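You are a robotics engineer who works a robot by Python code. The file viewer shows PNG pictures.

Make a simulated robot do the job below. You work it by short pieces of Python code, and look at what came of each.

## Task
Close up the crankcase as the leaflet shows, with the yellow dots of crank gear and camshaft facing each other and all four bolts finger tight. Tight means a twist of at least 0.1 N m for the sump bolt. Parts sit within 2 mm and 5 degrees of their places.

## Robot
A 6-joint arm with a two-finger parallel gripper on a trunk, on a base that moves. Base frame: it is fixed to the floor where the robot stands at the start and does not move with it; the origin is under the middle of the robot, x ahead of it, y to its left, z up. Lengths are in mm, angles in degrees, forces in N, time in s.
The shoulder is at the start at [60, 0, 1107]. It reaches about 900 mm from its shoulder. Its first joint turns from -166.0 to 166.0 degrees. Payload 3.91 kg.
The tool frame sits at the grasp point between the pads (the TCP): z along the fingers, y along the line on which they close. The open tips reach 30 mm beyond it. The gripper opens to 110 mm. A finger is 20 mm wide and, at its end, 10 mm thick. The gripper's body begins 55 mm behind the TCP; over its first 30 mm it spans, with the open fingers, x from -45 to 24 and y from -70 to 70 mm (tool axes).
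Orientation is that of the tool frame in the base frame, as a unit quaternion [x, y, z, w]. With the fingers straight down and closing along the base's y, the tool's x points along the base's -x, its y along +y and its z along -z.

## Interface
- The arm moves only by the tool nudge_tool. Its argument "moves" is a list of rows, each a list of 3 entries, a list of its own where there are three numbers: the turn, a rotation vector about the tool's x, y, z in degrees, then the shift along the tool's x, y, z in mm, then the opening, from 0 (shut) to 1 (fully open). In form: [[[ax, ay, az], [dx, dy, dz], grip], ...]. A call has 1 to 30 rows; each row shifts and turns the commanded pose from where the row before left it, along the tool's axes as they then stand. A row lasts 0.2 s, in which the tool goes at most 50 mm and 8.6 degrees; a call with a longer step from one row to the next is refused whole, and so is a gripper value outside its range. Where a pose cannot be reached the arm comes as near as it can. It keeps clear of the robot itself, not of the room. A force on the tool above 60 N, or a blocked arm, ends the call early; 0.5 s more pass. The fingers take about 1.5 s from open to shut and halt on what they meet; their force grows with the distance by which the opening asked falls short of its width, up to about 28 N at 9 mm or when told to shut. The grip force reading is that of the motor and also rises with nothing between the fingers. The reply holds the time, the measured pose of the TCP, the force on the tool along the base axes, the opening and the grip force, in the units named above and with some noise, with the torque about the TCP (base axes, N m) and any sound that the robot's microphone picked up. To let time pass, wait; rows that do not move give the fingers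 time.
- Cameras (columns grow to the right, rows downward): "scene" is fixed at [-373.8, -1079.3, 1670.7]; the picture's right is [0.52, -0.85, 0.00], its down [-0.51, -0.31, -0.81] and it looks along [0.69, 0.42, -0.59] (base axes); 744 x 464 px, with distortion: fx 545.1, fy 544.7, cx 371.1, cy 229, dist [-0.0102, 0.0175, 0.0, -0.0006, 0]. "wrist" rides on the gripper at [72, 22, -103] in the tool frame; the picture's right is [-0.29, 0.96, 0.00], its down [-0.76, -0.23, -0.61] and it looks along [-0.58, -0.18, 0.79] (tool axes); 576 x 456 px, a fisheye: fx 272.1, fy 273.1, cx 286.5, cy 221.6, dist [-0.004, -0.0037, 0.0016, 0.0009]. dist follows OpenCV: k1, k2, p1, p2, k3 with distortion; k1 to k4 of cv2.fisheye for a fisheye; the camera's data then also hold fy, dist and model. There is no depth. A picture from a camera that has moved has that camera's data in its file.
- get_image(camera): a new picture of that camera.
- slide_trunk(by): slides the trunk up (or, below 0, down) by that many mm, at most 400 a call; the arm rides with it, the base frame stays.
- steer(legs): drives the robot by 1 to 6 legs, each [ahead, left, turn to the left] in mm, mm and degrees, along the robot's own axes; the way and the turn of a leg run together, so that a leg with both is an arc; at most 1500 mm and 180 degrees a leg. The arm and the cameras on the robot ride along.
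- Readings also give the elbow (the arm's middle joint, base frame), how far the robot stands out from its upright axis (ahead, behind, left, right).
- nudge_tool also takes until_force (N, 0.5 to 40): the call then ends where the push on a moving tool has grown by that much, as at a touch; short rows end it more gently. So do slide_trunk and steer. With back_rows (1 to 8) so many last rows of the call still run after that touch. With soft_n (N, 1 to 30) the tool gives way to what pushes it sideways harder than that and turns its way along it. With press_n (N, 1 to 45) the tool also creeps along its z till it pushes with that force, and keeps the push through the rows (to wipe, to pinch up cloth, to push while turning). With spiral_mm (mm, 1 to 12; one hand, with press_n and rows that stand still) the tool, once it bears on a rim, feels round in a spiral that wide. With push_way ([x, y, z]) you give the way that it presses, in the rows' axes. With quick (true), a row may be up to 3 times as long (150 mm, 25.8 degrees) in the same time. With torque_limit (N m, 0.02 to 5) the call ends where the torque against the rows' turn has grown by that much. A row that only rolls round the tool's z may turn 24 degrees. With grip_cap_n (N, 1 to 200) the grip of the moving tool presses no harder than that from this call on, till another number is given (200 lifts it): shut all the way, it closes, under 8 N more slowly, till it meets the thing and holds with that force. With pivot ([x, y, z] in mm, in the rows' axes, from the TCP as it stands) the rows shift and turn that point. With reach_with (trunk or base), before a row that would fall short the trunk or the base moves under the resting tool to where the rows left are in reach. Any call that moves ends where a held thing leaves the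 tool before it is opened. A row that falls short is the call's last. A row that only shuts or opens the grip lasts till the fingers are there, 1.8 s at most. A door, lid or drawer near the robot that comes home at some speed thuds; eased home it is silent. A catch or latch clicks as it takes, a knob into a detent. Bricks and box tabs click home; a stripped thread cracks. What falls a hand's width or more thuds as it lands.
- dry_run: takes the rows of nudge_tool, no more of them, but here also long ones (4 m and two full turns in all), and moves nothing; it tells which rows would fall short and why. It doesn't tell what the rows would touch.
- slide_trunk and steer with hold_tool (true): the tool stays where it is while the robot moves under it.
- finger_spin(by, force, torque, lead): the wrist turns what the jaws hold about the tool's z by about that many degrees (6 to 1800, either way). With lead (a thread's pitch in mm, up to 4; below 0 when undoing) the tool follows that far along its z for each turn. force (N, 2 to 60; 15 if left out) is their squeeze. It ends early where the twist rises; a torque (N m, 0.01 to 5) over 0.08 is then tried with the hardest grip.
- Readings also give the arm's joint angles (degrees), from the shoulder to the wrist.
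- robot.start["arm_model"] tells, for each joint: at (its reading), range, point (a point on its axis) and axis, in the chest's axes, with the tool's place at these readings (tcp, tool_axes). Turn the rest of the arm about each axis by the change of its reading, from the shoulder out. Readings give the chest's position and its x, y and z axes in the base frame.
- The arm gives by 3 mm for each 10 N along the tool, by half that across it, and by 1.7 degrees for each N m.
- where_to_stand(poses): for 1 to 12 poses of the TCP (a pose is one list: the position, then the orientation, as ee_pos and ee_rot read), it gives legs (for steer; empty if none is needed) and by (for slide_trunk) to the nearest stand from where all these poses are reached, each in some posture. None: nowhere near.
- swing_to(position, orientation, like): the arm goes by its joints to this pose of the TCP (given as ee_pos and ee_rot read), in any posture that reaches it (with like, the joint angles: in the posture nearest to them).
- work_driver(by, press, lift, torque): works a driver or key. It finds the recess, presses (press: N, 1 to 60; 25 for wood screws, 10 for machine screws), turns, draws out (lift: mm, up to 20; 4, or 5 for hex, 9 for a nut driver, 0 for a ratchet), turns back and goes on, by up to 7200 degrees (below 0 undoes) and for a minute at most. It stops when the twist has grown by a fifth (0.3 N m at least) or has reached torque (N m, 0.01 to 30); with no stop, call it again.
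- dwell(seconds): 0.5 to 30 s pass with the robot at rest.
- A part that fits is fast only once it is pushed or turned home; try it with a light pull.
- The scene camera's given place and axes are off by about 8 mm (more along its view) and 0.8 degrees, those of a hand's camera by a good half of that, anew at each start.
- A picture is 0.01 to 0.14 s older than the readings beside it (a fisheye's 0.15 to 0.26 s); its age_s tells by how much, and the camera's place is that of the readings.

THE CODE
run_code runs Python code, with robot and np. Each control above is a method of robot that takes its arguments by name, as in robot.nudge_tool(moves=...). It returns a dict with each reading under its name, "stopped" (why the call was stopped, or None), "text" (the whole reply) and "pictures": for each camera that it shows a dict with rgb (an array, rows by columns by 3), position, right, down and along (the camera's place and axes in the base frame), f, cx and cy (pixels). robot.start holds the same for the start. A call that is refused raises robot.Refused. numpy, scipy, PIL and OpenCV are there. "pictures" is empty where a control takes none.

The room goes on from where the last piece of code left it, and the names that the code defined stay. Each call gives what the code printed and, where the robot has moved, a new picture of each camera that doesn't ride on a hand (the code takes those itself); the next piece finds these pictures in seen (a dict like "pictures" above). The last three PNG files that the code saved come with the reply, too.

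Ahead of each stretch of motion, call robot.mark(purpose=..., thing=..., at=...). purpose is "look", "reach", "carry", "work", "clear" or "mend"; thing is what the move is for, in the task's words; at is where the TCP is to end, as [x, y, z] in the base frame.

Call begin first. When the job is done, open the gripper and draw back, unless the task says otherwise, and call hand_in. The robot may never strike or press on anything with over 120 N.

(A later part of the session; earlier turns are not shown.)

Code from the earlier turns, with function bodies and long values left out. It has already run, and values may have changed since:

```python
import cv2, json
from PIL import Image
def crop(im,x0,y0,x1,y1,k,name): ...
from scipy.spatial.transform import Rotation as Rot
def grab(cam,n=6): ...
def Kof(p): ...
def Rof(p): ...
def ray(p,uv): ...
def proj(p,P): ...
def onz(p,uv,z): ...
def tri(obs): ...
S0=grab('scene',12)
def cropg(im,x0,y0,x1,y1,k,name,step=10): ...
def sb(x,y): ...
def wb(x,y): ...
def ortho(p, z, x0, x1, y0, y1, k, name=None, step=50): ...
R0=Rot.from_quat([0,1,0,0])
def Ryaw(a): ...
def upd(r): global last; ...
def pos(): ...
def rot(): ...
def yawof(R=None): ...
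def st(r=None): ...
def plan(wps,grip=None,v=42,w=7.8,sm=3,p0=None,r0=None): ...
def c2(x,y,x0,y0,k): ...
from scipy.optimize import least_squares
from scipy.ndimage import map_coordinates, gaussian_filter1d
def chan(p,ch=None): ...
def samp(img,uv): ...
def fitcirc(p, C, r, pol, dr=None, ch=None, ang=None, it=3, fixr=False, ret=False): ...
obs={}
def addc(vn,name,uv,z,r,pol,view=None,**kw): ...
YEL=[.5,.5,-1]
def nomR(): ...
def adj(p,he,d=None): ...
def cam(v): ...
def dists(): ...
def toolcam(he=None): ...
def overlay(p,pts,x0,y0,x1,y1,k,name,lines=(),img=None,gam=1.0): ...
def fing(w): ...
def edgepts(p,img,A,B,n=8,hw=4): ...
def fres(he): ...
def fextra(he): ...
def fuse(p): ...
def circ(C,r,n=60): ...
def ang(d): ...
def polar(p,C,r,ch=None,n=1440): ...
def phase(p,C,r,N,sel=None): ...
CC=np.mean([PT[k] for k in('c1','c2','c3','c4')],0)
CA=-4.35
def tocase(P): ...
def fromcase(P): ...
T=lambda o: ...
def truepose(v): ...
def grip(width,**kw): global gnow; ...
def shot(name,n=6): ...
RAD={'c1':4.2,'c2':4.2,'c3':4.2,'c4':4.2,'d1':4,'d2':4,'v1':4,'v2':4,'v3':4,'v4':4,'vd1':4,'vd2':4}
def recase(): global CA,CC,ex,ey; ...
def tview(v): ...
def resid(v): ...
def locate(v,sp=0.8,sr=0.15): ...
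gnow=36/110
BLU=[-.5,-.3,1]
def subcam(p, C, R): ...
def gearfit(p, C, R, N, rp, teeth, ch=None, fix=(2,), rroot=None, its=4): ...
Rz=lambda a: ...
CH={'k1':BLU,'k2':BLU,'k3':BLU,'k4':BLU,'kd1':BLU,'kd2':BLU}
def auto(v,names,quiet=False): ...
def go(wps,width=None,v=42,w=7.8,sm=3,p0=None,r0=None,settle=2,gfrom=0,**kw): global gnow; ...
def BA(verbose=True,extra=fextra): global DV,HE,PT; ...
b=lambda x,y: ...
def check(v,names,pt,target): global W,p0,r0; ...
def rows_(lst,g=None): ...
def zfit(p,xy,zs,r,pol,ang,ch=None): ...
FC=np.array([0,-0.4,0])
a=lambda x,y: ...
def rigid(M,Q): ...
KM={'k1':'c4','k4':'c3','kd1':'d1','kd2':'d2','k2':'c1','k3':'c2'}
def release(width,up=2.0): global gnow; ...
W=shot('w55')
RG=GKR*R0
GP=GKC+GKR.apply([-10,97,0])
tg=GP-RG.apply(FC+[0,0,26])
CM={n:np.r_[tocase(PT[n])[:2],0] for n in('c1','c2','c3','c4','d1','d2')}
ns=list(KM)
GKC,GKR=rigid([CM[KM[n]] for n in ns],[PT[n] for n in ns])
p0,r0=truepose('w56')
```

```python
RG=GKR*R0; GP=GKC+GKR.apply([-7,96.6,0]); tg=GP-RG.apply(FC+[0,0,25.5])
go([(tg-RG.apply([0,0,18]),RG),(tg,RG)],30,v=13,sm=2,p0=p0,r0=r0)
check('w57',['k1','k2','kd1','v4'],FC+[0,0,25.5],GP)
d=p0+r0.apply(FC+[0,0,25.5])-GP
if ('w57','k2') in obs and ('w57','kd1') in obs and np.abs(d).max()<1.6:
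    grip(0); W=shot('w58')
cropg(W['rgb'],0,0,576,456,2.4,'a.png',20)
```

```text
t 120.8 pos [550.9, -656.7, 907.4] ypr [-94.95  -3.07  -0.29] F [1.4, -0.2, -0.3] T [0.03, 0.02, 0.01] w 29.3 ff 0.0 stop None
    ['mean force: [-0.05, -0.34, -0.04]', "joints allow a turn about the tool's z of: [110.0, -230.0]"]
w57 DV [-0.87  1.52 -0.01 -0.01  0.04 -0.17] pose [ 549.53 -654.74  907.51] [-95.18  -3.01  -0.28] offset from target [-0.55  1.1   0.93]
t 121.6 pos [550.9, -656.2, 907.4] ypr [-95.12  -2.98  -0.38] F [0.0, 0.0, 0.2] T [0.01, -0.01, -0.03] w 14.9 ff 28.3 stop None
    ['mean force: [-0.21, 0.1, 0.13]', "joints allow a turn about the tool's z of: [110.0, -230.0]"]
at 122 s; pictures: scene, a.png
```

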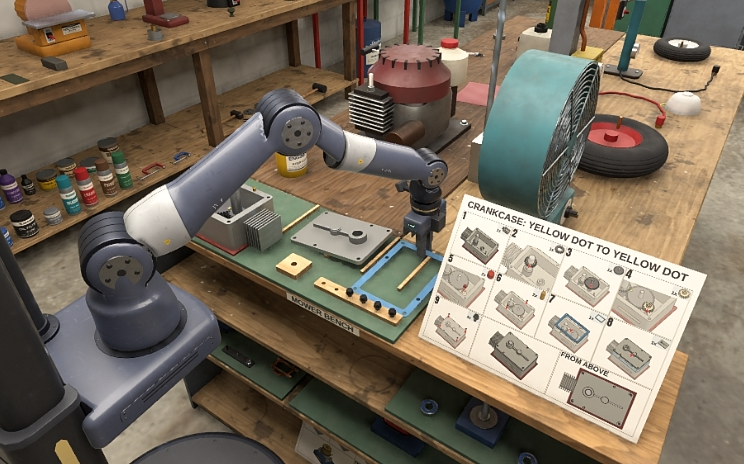

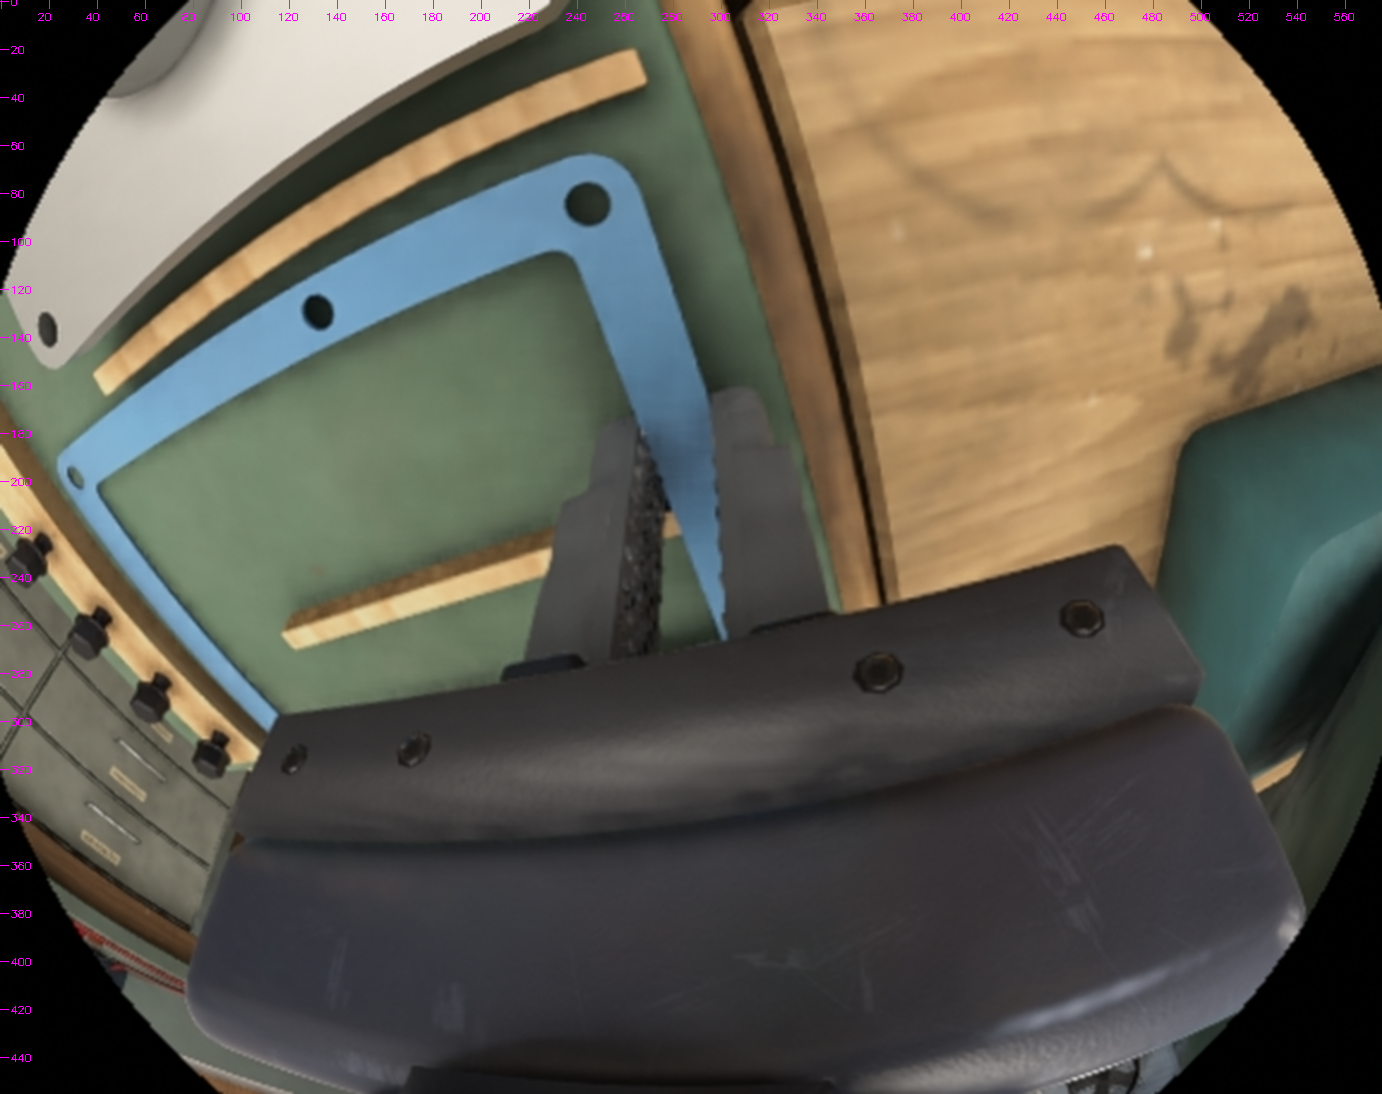

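```python
def gmask(w):
    m=np.zeros((456,576),np.uint8); tc=toolcam()
    cv2.fillPoly(m,[np.array([[112,296],[200,284],[300,265],[467,225],[500,275],[545,380],[470,456],[110,456],[76,415],[96,340]],np.int32)],1)
    for s in(-1,1):
        for z0,z1,t in((30,0,10),(4,-55,15)):
            P=[[x,s*(w/2+d)-.4,z] for x in(-10,10) for d in(0,t) for z in(z0,z1)]
            cv2.fillConvexPoly(m,cv2.convexHull(proj(tc,P).round().astype(np.int32)),1)
    yy,xx=np.mgrid[:456,:576]; m[np.hypot(xx-286.5,yy-221.6)>296]=1; m[:2]=1;m[:,:2]=1;m[:,-2:]=1
    return cv2.dilate(m,np.ones((9,9),np.uint8))
def m_circ(C,r,sg,n=24):
    a=np.arange(n)*2*np.pi/n; u=np.c_[np.cos(a),np.sin(a),0*a]; return np.array(C)+r*u,sg*u
def m_rect(hx,hy,rc,sg,step=3,z=0):
    P=[];N=[]
    for s in(-1,1):
        for y in np.arange(-hy+rc,hy-rc,step): P.append([s*hx,y,z]);N.append([s*sg,0,0])
        for x in np.arange(-hx+rc,hx-rc,step): P.append([x,s*hy,z]);N.append([0,s*sg,0])
    return np.array(P,float),np.array(N,float)
def join(L): return np.vstack([l[0] for l in L]),np.vstack([l[1] for l in L]),np.concatenate([[i]*len(l[0]) for i,l in enumerate(L)])
def edgefit(p,model,C,R,ch,mask,hws=(5,3,2,2),prior=(5,5,5,3,3,3),pol=-1,gmin=2.0):
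    # normals point out of the material; pol -1: channel falls along the normal
    P,N,G=model; img=chan(p,ch); C0=np.array(C,float);R0_=R; x=np.zeros(7)
    pose=lambda x:(C0+x[:3],Rot.from_rotvec(x[3:6],degrees=True)*R0_)
    for hw in hws:
        C,R=pose(x); q=proj(p,C+R.apply(P)); t=proj(p,C+R.apply(P+0.1*np.cross(N,[0,0,1])))-q; n=np.c_[-t[:,1],t[:,0]]; n/=np.linalg.norm(n,axis=1)[:,None]
        n*=np.sign(((proj(p,C+R.apply(P+0.1*N))-q)*n).sum(1))[:,None]
        qi=q.round().astype(int); ok=(qi[:,0]>=0)&(qi[:,0]<576)&(qi[:,1]>=0)&(qi[:,1]<456); ok[ok]=mask[qi[ok,1],qi[ok,0]]==0
        s=np.arange(-hw-1,hw+1.01,0.2); v=samp(img,(q[:,None]+s[None,:,None]*n[:,None]).reshape(-1,2)).reshape(len(q),-1)
        g=pol*gaussian_filter1d(v,1.5,axis=1,order=1,mode='nearest')*5; j=g.argmax(1); gm=g.max(1); ok&=(j>3)&(j<len(s)-4)&(gm>gmin)
        w=np.clip(g-0.6*gm[:,None],0,None)*(abs(np.arange(len(s))[None]-j[:,None])<=6); e=(w*s).sum(1)/np.maximum(w.sum(1),1e-9); E=q+e[:,None]*n
        def f(x):
            C,R=pose(x); d=(((proj(p,C+R.apply(P[ok]))-E[ok])*n[ok]).sum(1)+x[6])/0.2
            return np.r_[np.sign(d)*np.sqrt(2*np.log1p(d*d/2)),x[:6]/np.array(prior),x[6]/0.3]
        so=least_squares(f,x); x=so.x
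    C,R=pose(x); d=((proj(p,C+R.apply(P))-E)*n).sum(1)+x[6]
    print('edgefit',C,R.as_euler('ZYX',degrees=True),'n',ok.sum(),'med %.2f bias %.2f'%(np.median(abs(d[ok])),x[6]),{int(k):round(float(np.median(d[ok&(G==k)])),2) for k in set(G[ok])})
    return C,R,(C+R.apply(P))[ok&(abs(d)<0.6)]
SC=0.9975
GM=join([m_rect(75*SC,105*SC,11,1),m_rect(59*SC,89*SC,6,-1)]+[m_circ(CM[n],4.1 if n[0]=='d' else 4.35,-1) for n in CM])
gc=r0.inv().apply(GKC-p0); gr=r0.inv()*GKR; print(gc,gr.as_euler('ZYX',degrees=True))
GBL=[-1,0,1]
gc1,gr1,_=edgefit(tview('w57'),GM,gc,gr,GBL,gmask(29.3))
gc2,gr2,_=edgefit(tview('w58'),GM,gc,gr,GBL,gmask(14.9))
robot.mark(purpose='carry',thing='gasket',at=(fromcase([-7,96.6,31])).tolist())
go([(p0+[0,0,45],None),(p0+[0,15,100],-92)],v=25,p0=p0,r0=r0)
W=shot('w59')
gc3,gr3,pts=edgefit(tview('w59'),GM,gc2,gr2,GBL,gmask(14.9))
overlay(tview('w59'),pts,0,20,380,340,3.6,'a.png');
```

```text
[ -8.31 -96.38  26.29] [179.84   0.1  179.9 ]
edgefit [ -8.63 -96.71  26.71] [179.83   0.15 179.99] n 321 med 0.11 bias 0.38 {0: -0.01, 1: 0.01, 2: 0.22, 5: -0.06, 6: 0.15}
edgefit [ -7.69 -96.94  26.72] [179.87   0.35 179.89] n 296 med 0.12 bias 0.38 {0: -0.03, 1: 0.0, 2: 0.22, 5: 0.09, 6: 0.12}
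t 123.5 pos [551.9, -641.1, 1008.0] ypr [-91.94  -0.08  -0.24] F [0.4, -0.3, -0.3] T [0.0, 0.0, -0.01] w 14.9 ff 28.3 stop None
    ['mean force: [0.08, -0.55, -0.18]', "joints allow a turn about the tool's z of: [110.0, -230.0]"]
edgefit [ -7.71 -97.03  27.07] [179.9    0.28 179.75] n 297 med 0.14 bias 0.32 {0: -0.05, 1: -0.01, 2: 0.31, 5: -0.16, 6: 0.16}
at 124 s; pictures: scene, a.png
```

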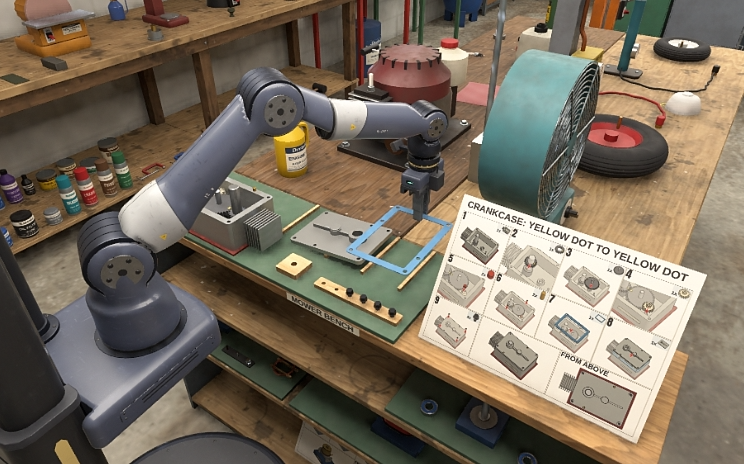

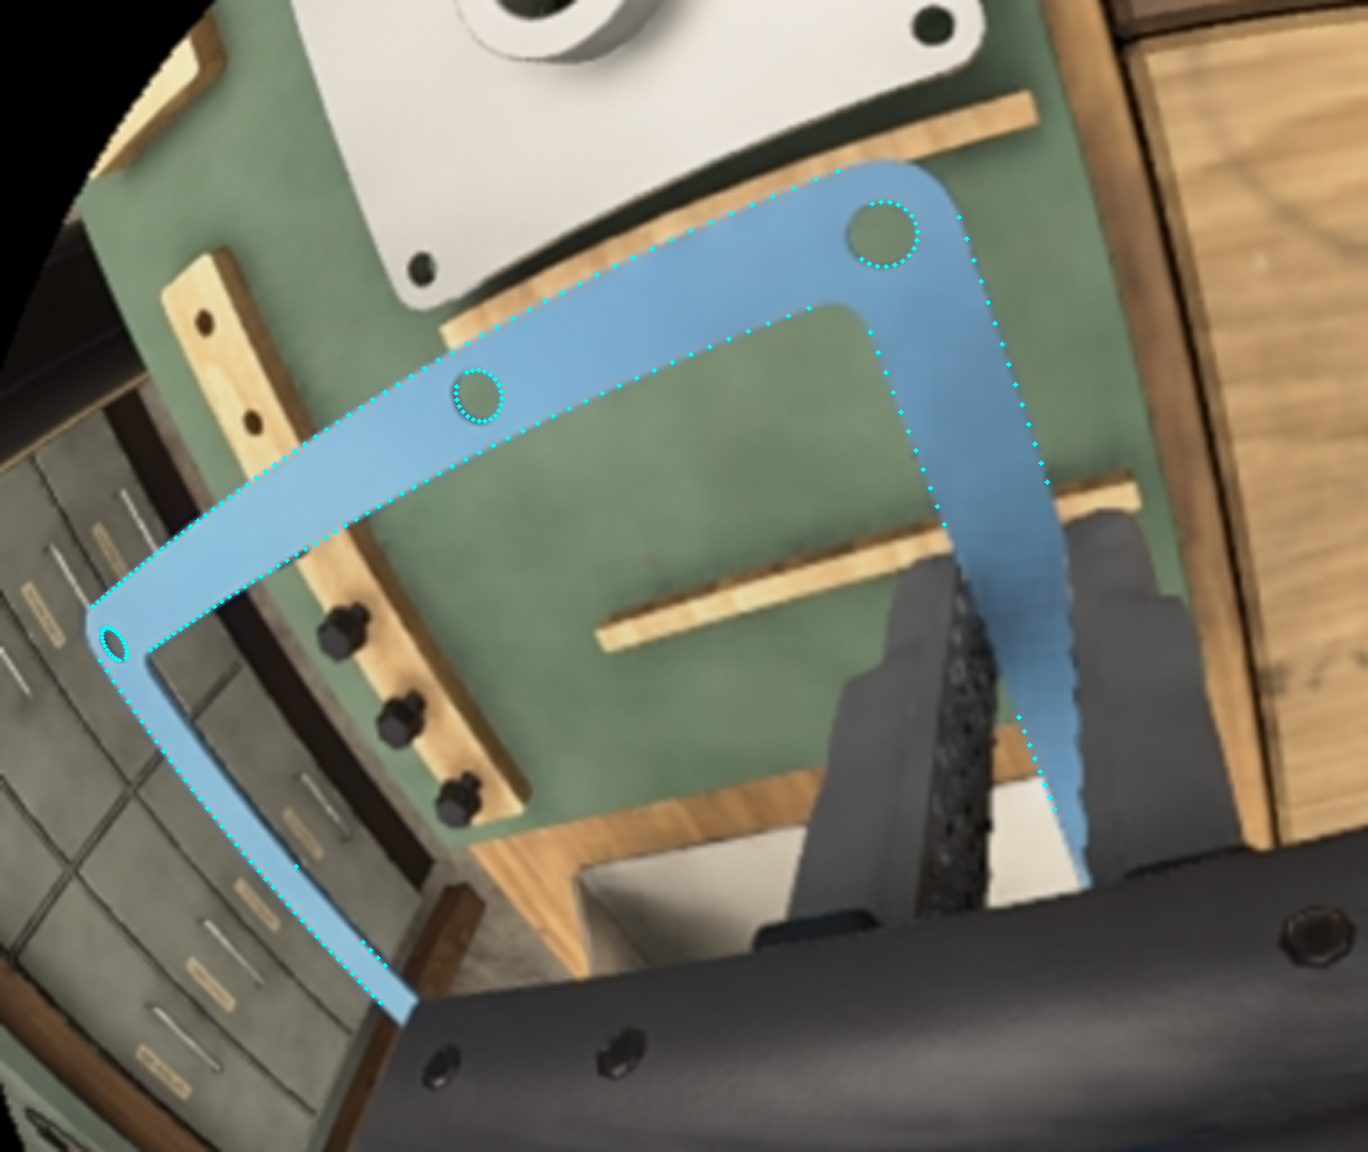

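```python
def toolfor(Cw,Rw,c,r):
    R=Rw*r.inv(); return Cw-R.apply(c),R
tg,RT=toolfor(CC,Rz(CA),gc3,gr3); print(tg,yawof(RT))
p0,r0=truepose('w59')
go([(p0+[-25,110,60],-78),(tg+[0,0,92],RT),(tg+[0,0,25],RT)],v=32,w=6,p0=p0,r0=r0,settle=3)
W=shot('w60')
gc4,gr4,pts=edgefit(tview('w60'),GM,gc3,gr3,GBL,gmask(14.9))
cropg(W['rgb'],0,0,400,340,3.4,'a.png',20)
S=grab('scene',10); cropg(S['rgb'],165,140,285,235,10,'b.png',10)
```

```text
[402.89 -70.77 981.81] [-4.35  0.26  0.27]
t 129.4 pos [400.1, -71.1, 1005.9] ypr [-4.13  0.45  0.13] F [-0.5, 0.8, 0.1] T [0.02, -0.06, 0.02] w 14.9 ff 28.3 stop None
    ['mean force: [-0.08, 0.09, -0.21]', "joints allow a turn about the tool's z of: [130.0, -210.0]"]
edgefit [ -7.59 -96.99  26.76] [179.91   0.45 179.99] n 290 med 0.10 bias 0.26 {0: -0.01, 1: -0.04, 2: 0.23, 5: -0.11, 6: 0.24}
at 129 s; pictures: scene, a.png, b.png
```

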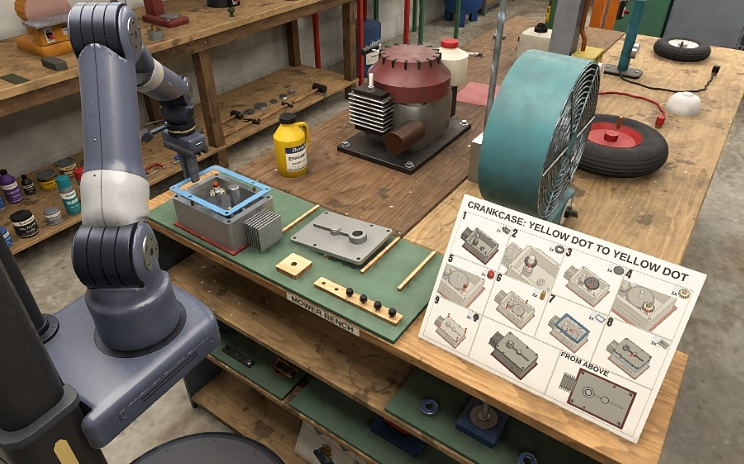

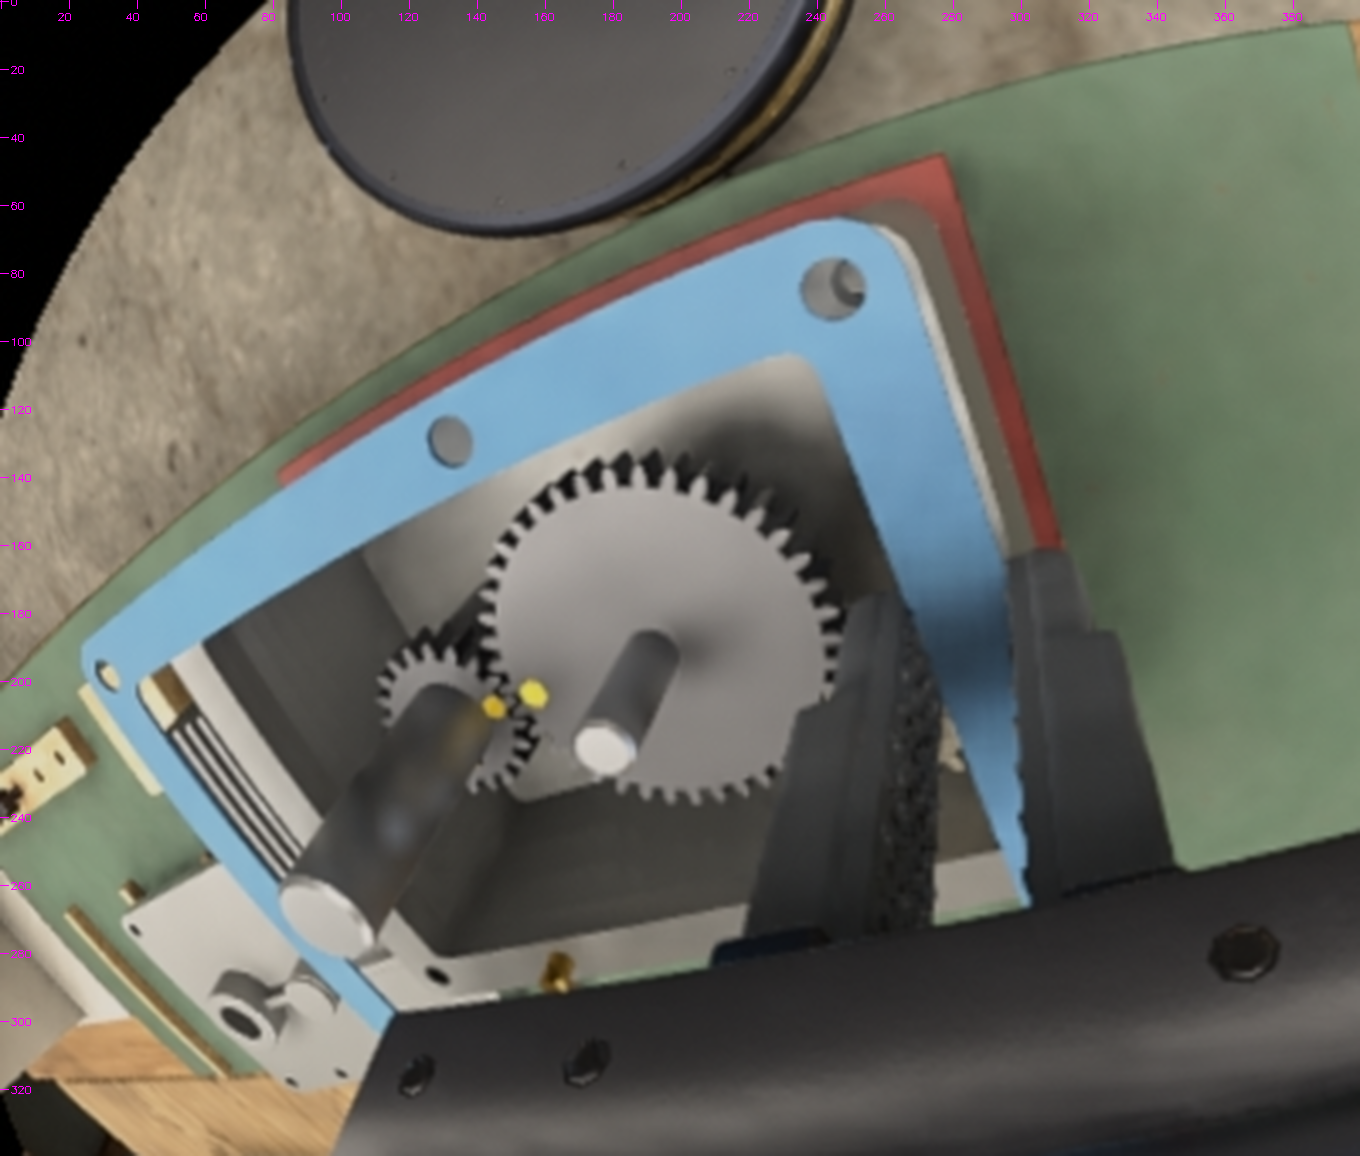

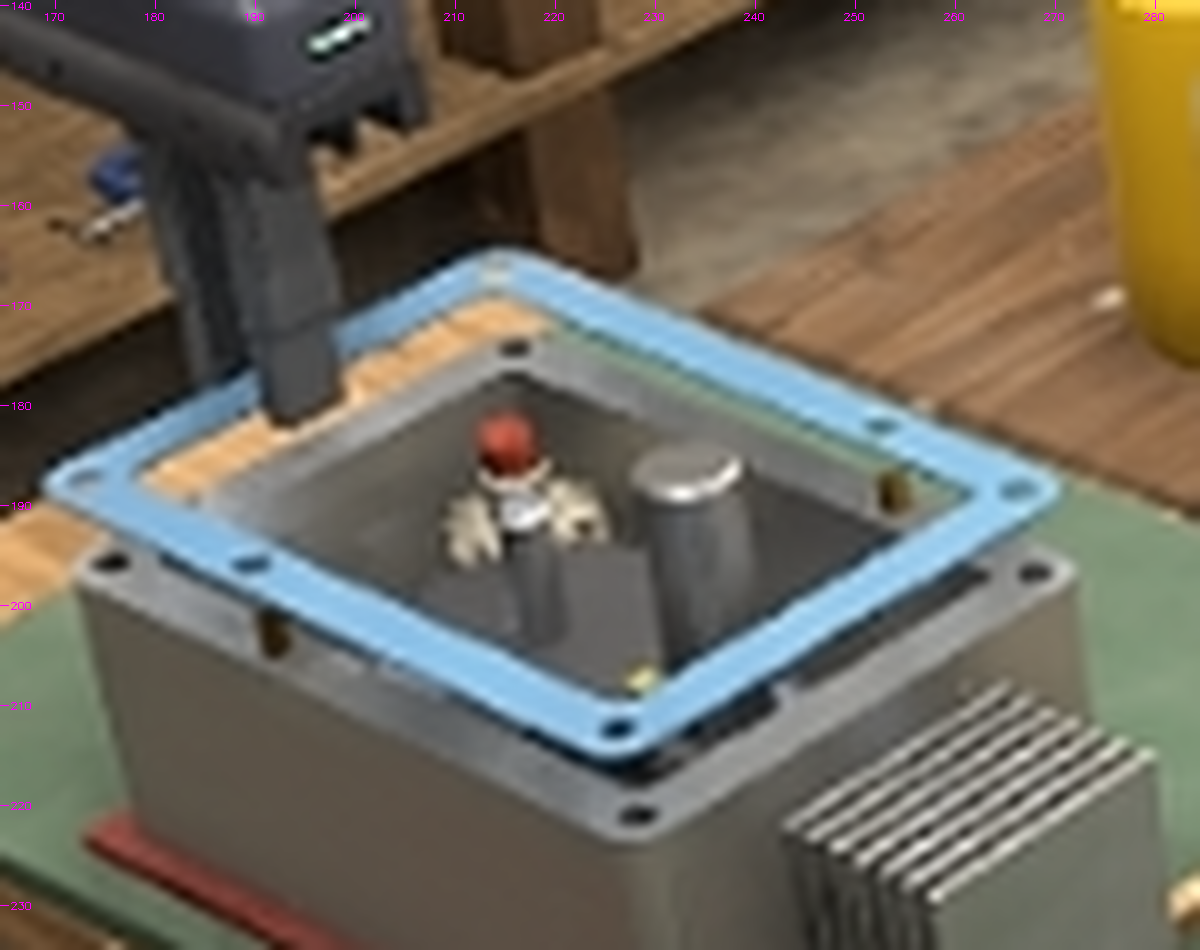

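```python
POL={'dotA':-1,'dotB':-1,'camtop':-1,'shaft':-1}; RAD.update(dotA=2.9,dotB=3.7,camtop=6,shaft=11.1); CH.update(dotA=YEL,dotB=YEL)
def auto(v,names,quiet=False):
    for it in range(2):
        p=cam(v)
        for n in names:
            C,rr,e=fitcirc(p,PT[n],RAD.get(n,4),POL.get(n,1),dr=3.5 if it==0 else 2,ch=CH.get(n))
            good=abs(rr-RAD.get(n,4))<0.6 and e<0.35
            if good: obs[(v,n)]=proj(p,C)
            else: obs.pop((v,n),None)
            if it and not(quiet and good): print(v,n,C-PT[n],'r %.2f e %.2f'%(rr,e),'' if good else 'REJECTED')
        locate(v)
init={'dotA':fromcase([0.35,-33.5,-26.5]),'dotB':fromcase([0.3,-20.5,-26.5])}
for v in('w31','w38','w42','w43','w52','w53','w60'):
    p=cam(v)
    for n,P in init.items():
        C,rr,e=fitcirc(p,P,RAD[n],-1,dr=3.5,ch=CH.get(n)); print(v,n,tocase(C),round(rr,2),round(e,2))
        if abs(rr-RAD[n])<.5 and e<.2: obs[(v,n)]=proj(p,C)
PT.update(init)
auto('w60',['dotA','dotB','c3','v4','v3'])
BA(False); recase(); print(DV['w60'],tocase(PT['dotA']),tocase(PT['dotB']))
CM={n:np.r_[tocase(PT[n])[:2],0] for n in('c1','c2','c3','c4','d1','d2')}
def gstate(v,c,r):
    p0,r0=truepose(v); C=p0+r0.apply(c); R=r0*r
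    print('part in case',tocase(C),(Rz(-CA)*R).as_euler('ZYX',degrees=True),{n:tocase(C+R.apply(CM[n]))-CM[n] for n in('d1','d2')}); return C,R
C,R=gstate('w60',gc4,gr4)
p=cam('w60'); print(tocase(fitcirc(p,PT['c1'],4.35,1,ang=np.arange(-150,-20,5),dr=1.5,fixr=True)[0]),CM['c1'])
A=overlay(p,[],225,65,275,105,14,None,[circ(PT['c1'],4.35)]);B=overlay(p,[],120,265,170,305,14,None,[circ(PT['c3'],4.35),circ(PT['d2'],3.9),circ(PT['d2']+[0,0,10],3.2)])
Image.fromarray(np.hstack([A,B])).save('a.png')
```

```text
w31 dotA [  0.25 -34.09 -26.5 ] 2.91 0.04
w31 dotB [  0.31 -20.49 -26.5 ] 3.65 0.08
w38 dotA [  0.26 -34.28 -26.5 ] 2.92 0.04
w38 dotB [  0.36 -20.65 -26.5 ] 3.71 0.06
w42 dotA [ -0.64 -35.94 -26.5 ] 1.58 0.26
w42 dotB [ -0.04 -19.14 -26.5 ] 3.44 1.05
w43 dotA [ -1.26 -35.38 -26.5 ] 1.47 0.42
w43 dotB [ -1.63 -15.27 -26.5 ] 6.0 1.04
w52 dotA [  0.08 -33.62 -26.5 ] 2.86 0.03
w52 dotB [  0.2  -19.99 -26.5 ] 3.58 0.02
w53 dotA [  0.13 -33.58 -26.5 ] 2.9 0.04
w53 dotB [  0.18 -19.93 -26.5 ] 3.59 0.04
w60 dotA [  0.26 -34.38 -26.5 ] 2.9 0.07
w60 dotB [  0.41 -20.92 -26.5 ] 3.65 0.09
w60 dotA [-0.11 -0.41  0.  ] r 2.90 e 0.05 
w60 dotB [0.13 0.08 0.  ] r 3.65 e 0.07 
w60 c3 [-0.29  0.42  0.  ] r 3.86 e 0.10 
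w60 v4 [ 0.03 -0.1   0.  ] r 4.00 e 0.19 
w60 v3 [-0.11  0.08  0.  ] r 4.01 e 0.22 
HE [-0.11 -0.59  3.64 -0.23  0.15 -0.02] sd [0.12 0.16 0.24 0.04 0.04 0.03] cost 294.38315641783146 dof 567
case [ 403.1  -168.01  954.27] -4.248016434554794
[-0.09  0.68  0.53 -0.02 -0.05  0.  ] [  0.09 -33.55 -25.69] [  0.16 -19.97 -25.61]
part in case [-2.13  0.1  24.84] [ 0.17 -0.01  0.03] {'d1': array([-2.21, -0.09, 24.84]), 'd2': array([-1.99,  0.3 , 24.83])}
[-64.75  94.28  -0.03] [-64.84  94.95   0.  ]
at 129 s; pictures: a.png
```

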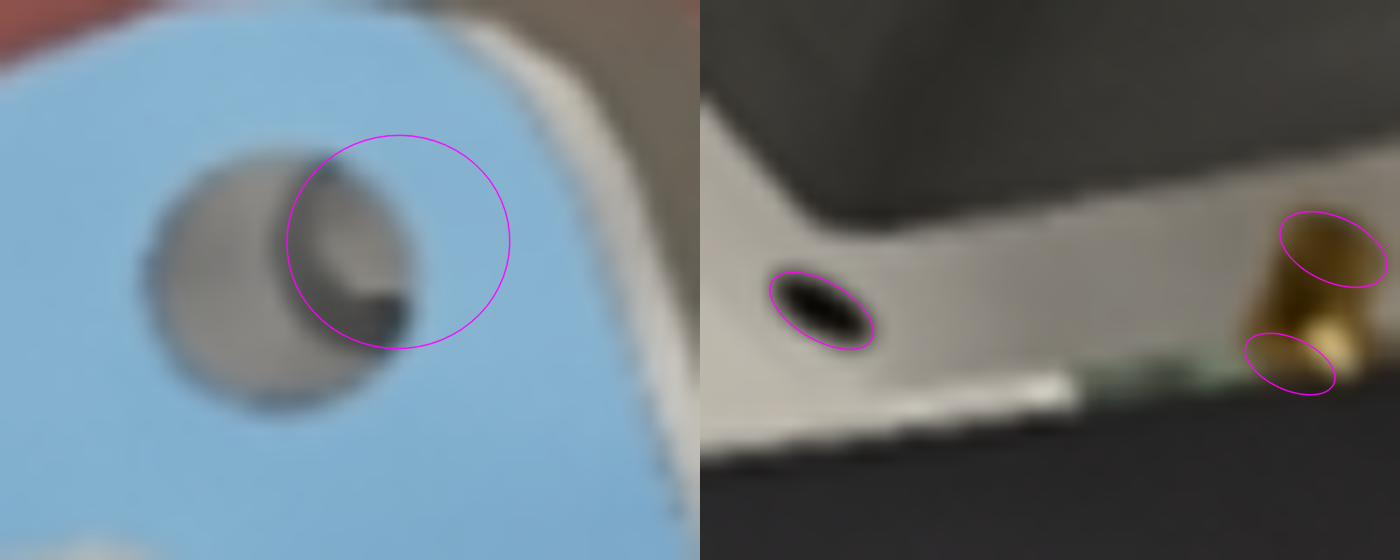

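```python
def gcheck(v,new=True):
    global p0,r0,W,gcN,grN
    if new: W=shot(v)
    auto(v,['dotA','dotB','c3','v4','v3'],True)
    for it in range(2):
        p=cam(v); c,rr,e=fitcirc(p,PT['c1'],4.38,1,ang=np.arange(-150,-20,5),dr=1.3,fixr=True); obs[(v,'c1')]=proj(p,c); locate(v)
    resid(v); print(DV[v])
    gcN,grN,pts=edgefit(tview(v),GM,gc4,gr4,GBL,gmask(14.9))
    p0,r0=truepose(v); return gstate(v,gcN,grN)
gcheck('w60',False)
tg,RT=toolfor(CC,Rz(CA),gcN,grN); print(tg,yawof(RT))
go([(tg+[0,0,18],RT),(tg+[0,0,14.5],RT)],v=5,sm=2,p0=p0,r0=r0,settle=3)
gcheck('w61')
cropg(W['rgb'],0,40,330,330,4,'a.png',20)
```

```text
w60 {'dotA': [-0.13, 0.04], 'dotB': [-0.15, -0.02], 'c3': [-0.05, -0.05], 'v4': [0.13, 0.01], 'v3': [0.07, 0.04], 'c1': [0.17, 0.01]}
[-0.19  1.32  1.22  0.01 -0.01 -0.02]
edgefit [ -7.55 -97.01  26.73] [179.9    0.46 179.99] n 290 med 0.10 bias 0.26 {0: -0.01, 1: -0.04, 2: 0.23, 5: -0.11, 6: 0.24}
part in case [-2.38  0.72 25.51] [0.14 0.02 0.06] {'d1': array([-2.45,  0.56, 25.57]), 'd2': array([-2.27,  0.88, 25.44])}
[403.13 -70.73 981.08] [-4.34  0.46  0.05]
t 130.9 pos [404.3, -72.6, 996.6] ypr [-4.13  0.45  0.13] F [0.1, -0.3, 0.3] T [0.02, -0.01, 0.0] w 14.9 ff 28.2 stop None
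    ['mean force: [0.28, -0.1, -0.28]', "joints allow a turn about the tool's z of: [130.0, -210.0]"]
w61 {'dotA': [-0.05, -0.06], 'dotB': [-0.03, 0.06], 'c3': [0.04, 0.01], 'v4': [0.13, 0.08], 'v3': [-0.13, -0.1], 'c1': [0.03, -0.01]}
[-0.15  0.36  0.21  0.04  0.06 -0.06]
edgefit [ -7.58 -97.05  26.94] [179.9    0.39 179.88] n 281 med 0.16 bias 0.26 {0: -0.04, 1: -0.05, 2: 0.26, 5: -0.08, 6: 0.2}
part in case [ 1.22 -1.66 14.6 ] [ 0.08  0.14 -0.01] {'d1': array([ 1.18, -1.75, 14.75]), 'd2': array([ 1.28, -1.57, 14.44])}
at 131 s; pictures: scene, a.png
```

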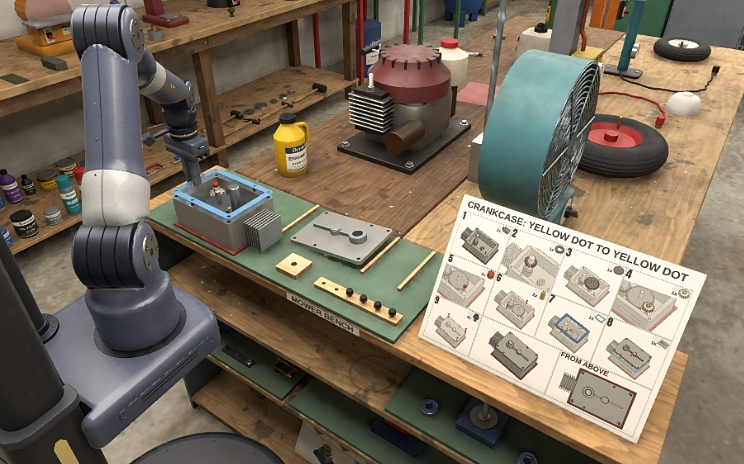

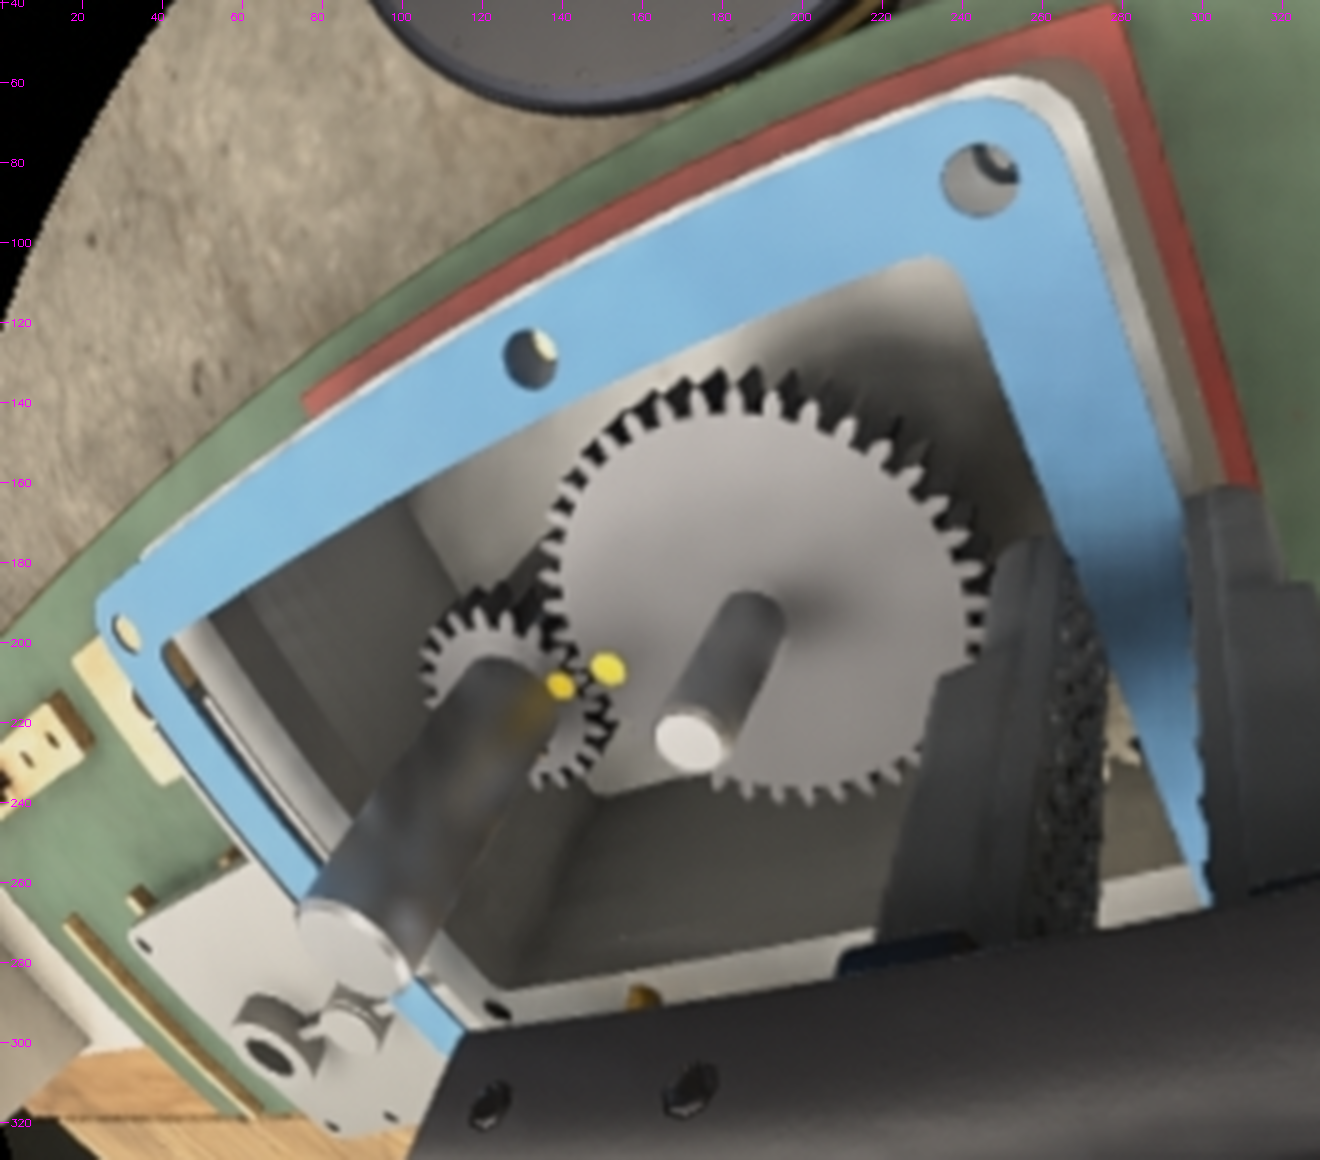

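```python
tg=CC-r0.apply(gcN)
go([(tg+[0,0,12.8],None)],v=1.5,sm=1,p0=p0,r0=r0,settle=3)
gcheck('w62')
p=cam('w62')
A=overlay(p,[],225,65,275,105,14,None,[circ(PT['c1'],4.35)]);B=overlay(p,[],110,110,160,150,14,None,[circ(PT['d1']+[0,0,10],3.1)])
Image.fromarray(np.hstack([A,B])).save('a.png')
S=grab('scene',10); cropg(S['rgb'],165,160,285,235,11,'b.png',10)
```

```text
t 132.0 pos [402.8, -72.4, 994.3] ypr [-4.13  0.45  0.13] F [0.8, -0.6, -0.6] T [0.0, 0.01, 0.0] w 14.9 ff 28.1 stop None
    ['mean force: [0.19, 0.27, -0.39]', "joints allow a turn about the tool's z of: [130.0, -210.0]"]
w62 {'dotA': [-0.05, -0.15], 'dotB': [-0.15, -0.02], 'c3': [0.11, 0.01], 'v4': [-0.01, 0.01], 'v3': [0.05, 0.05], 'c1': [0.04, 0.09]}
[ 0.71 -0.26 -0.77 -0.01  0.07  0.01]
edgefit [ -7.48 -96.97  26.85] [179.85   0.34 179.94] n 281 med 0.13 bias 0.35 {0: -0.07, 1: -0.02, 2: 0.29, 5: -0.0, 6: 0.28}
part in case [ 0.14 -0.75 11.79] [0.19 0.23 0.05] {'d1': array([ 0.04, -0.97, 12.08]), 'd2': array([ 0.29, -0.53, 11.47])}
at 132 s; pictures: scene, a.png, b.png
```

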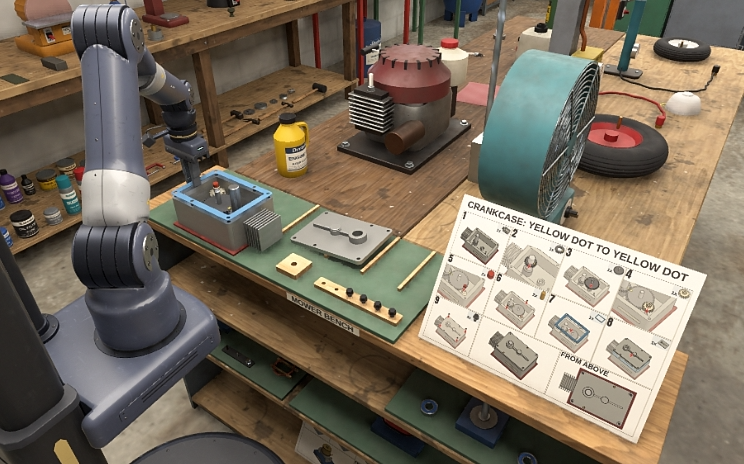

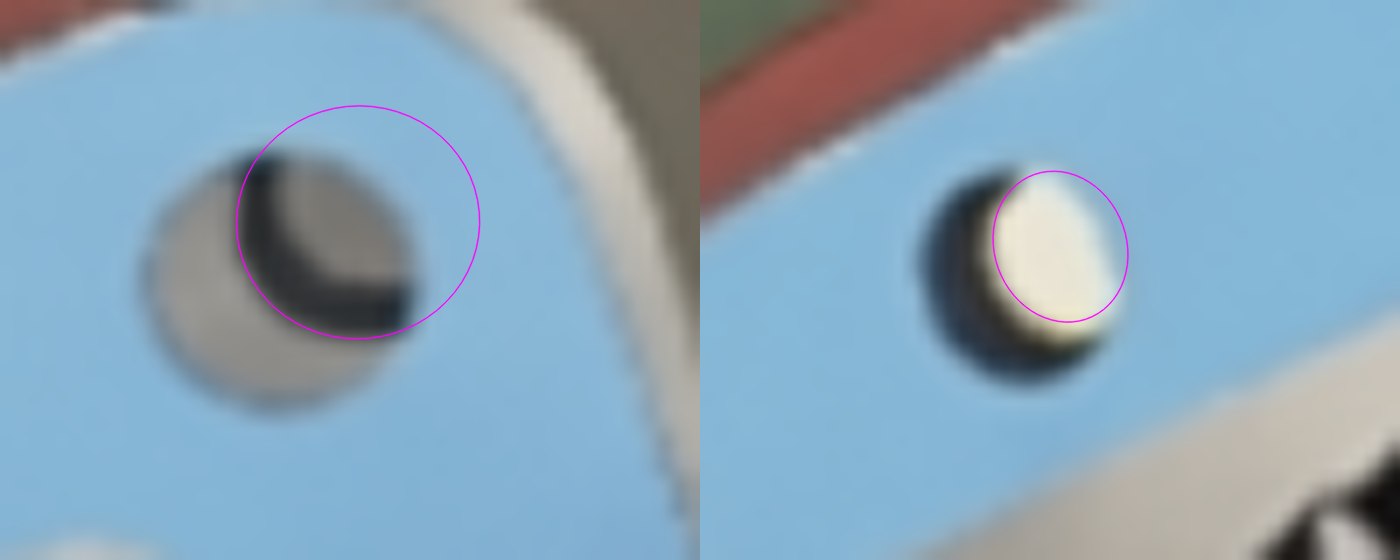

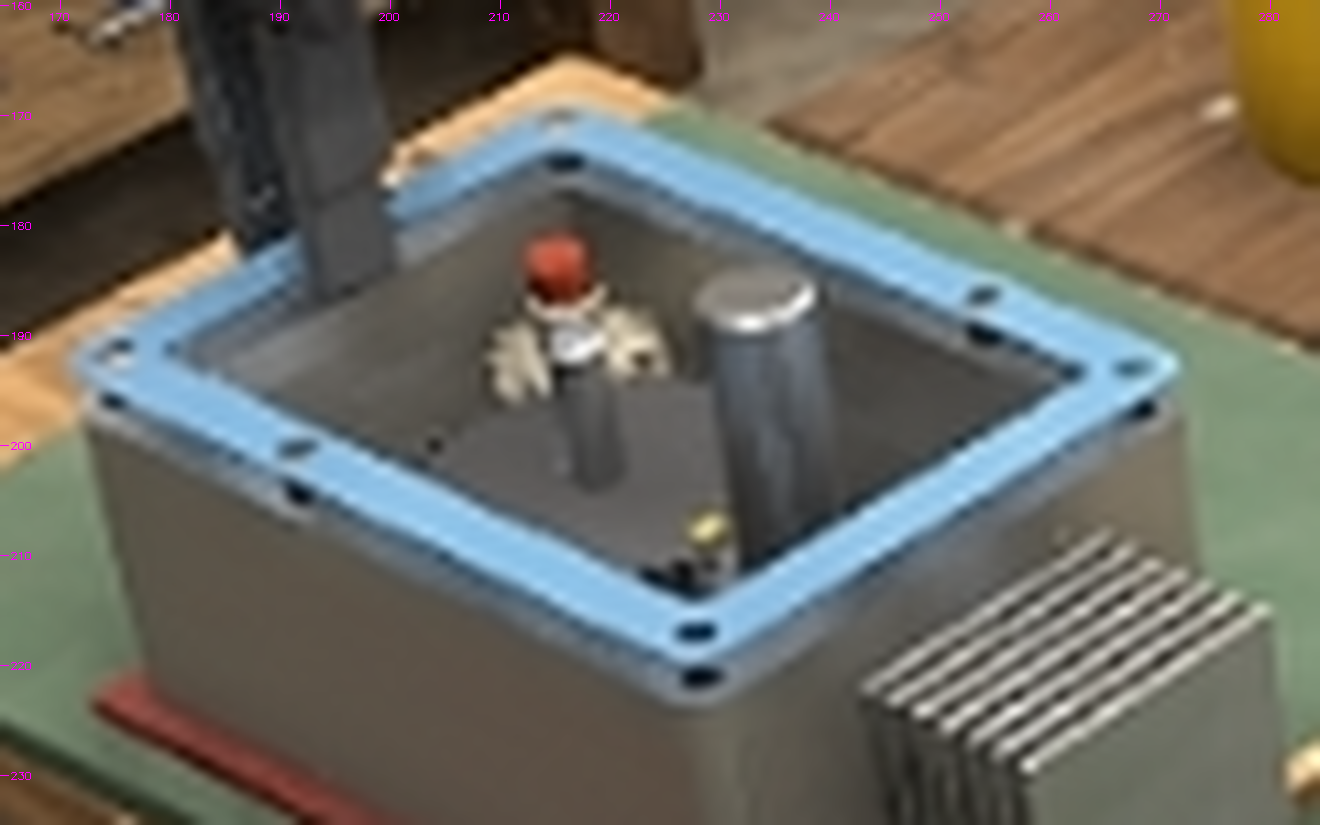

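```python
go([(p0+[0.1,0.55,-0.5],None),(p0+[0.1,0.55,-7.5],None)],v=1.2,sm=1,p0=p0,r0=r0,settle=2,until_force=2.5)
gcheck('w63')
p=cam('w63')
A=overlay(p,[],225,65,275,105,14,None,[circ(PT['c1'],4.35)]);B=overlay(p,[],110,110,160,150,14,None,[circ(PT['d1']+[0,0,10],3.1)])
Image.fromarray(np.hstack([A,B])).save('a.png')
S=grab('scene',10); cropg(S['rgb'],165,160,285,235,11,'b.png',10)
```

```text
t 134.3 pos [403.0, -69.0, 987.5] ypr [-4.13  0.45  0.13] F [0.0, -0.2, 0.0] T [0.0, 0.03, 0.01] w 14.9 ff 27.6 stop stopped in row 9: the force on the tool changed by as much as was asked; the commanded pose now lies on the row's line, as far along as the tool got
    ['mean force: [0.45, -0.17, 1.2]', "joints allow a turn about the tool's z of: [130.0, -210.0]", "stopped in row 9: the force on the tool changed by as much as was asked; the commanded pose now lies on the row's line, as far along as the tool got"]
w63 c3 [-0.61  0.58  0.  ] r 5.44 e 0.46 REJECTED
w63 {'dotA': [-0.01, 0.02], 'dotB': [-0.12, 0.01], 'v4': [0.22, 0.17], 'v3': [-0.13, -0.2], 'c1': [0.06, -0.03]}
[-0.88  0.36  0.75  0.02  0.1  -0.05]
edgefit [ -7.46 -96.84  26.32] [ 179.89    0.51 -179.89] n 277 med 0.11 bias 0.30 {0: -0.02, 1: 0.01, 2: 0.24, 5: -0.04, 6: -0.08}
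part in case [-1.08  1.71  6.9 ] [0.11 0.03 0.21] {'d1': array([-1.14,  1.58,  7.05]), 'd2': array([-0.99,  1.84,  6.7 ])}
at 134 s; pictures: scene, a.png, b.png
```

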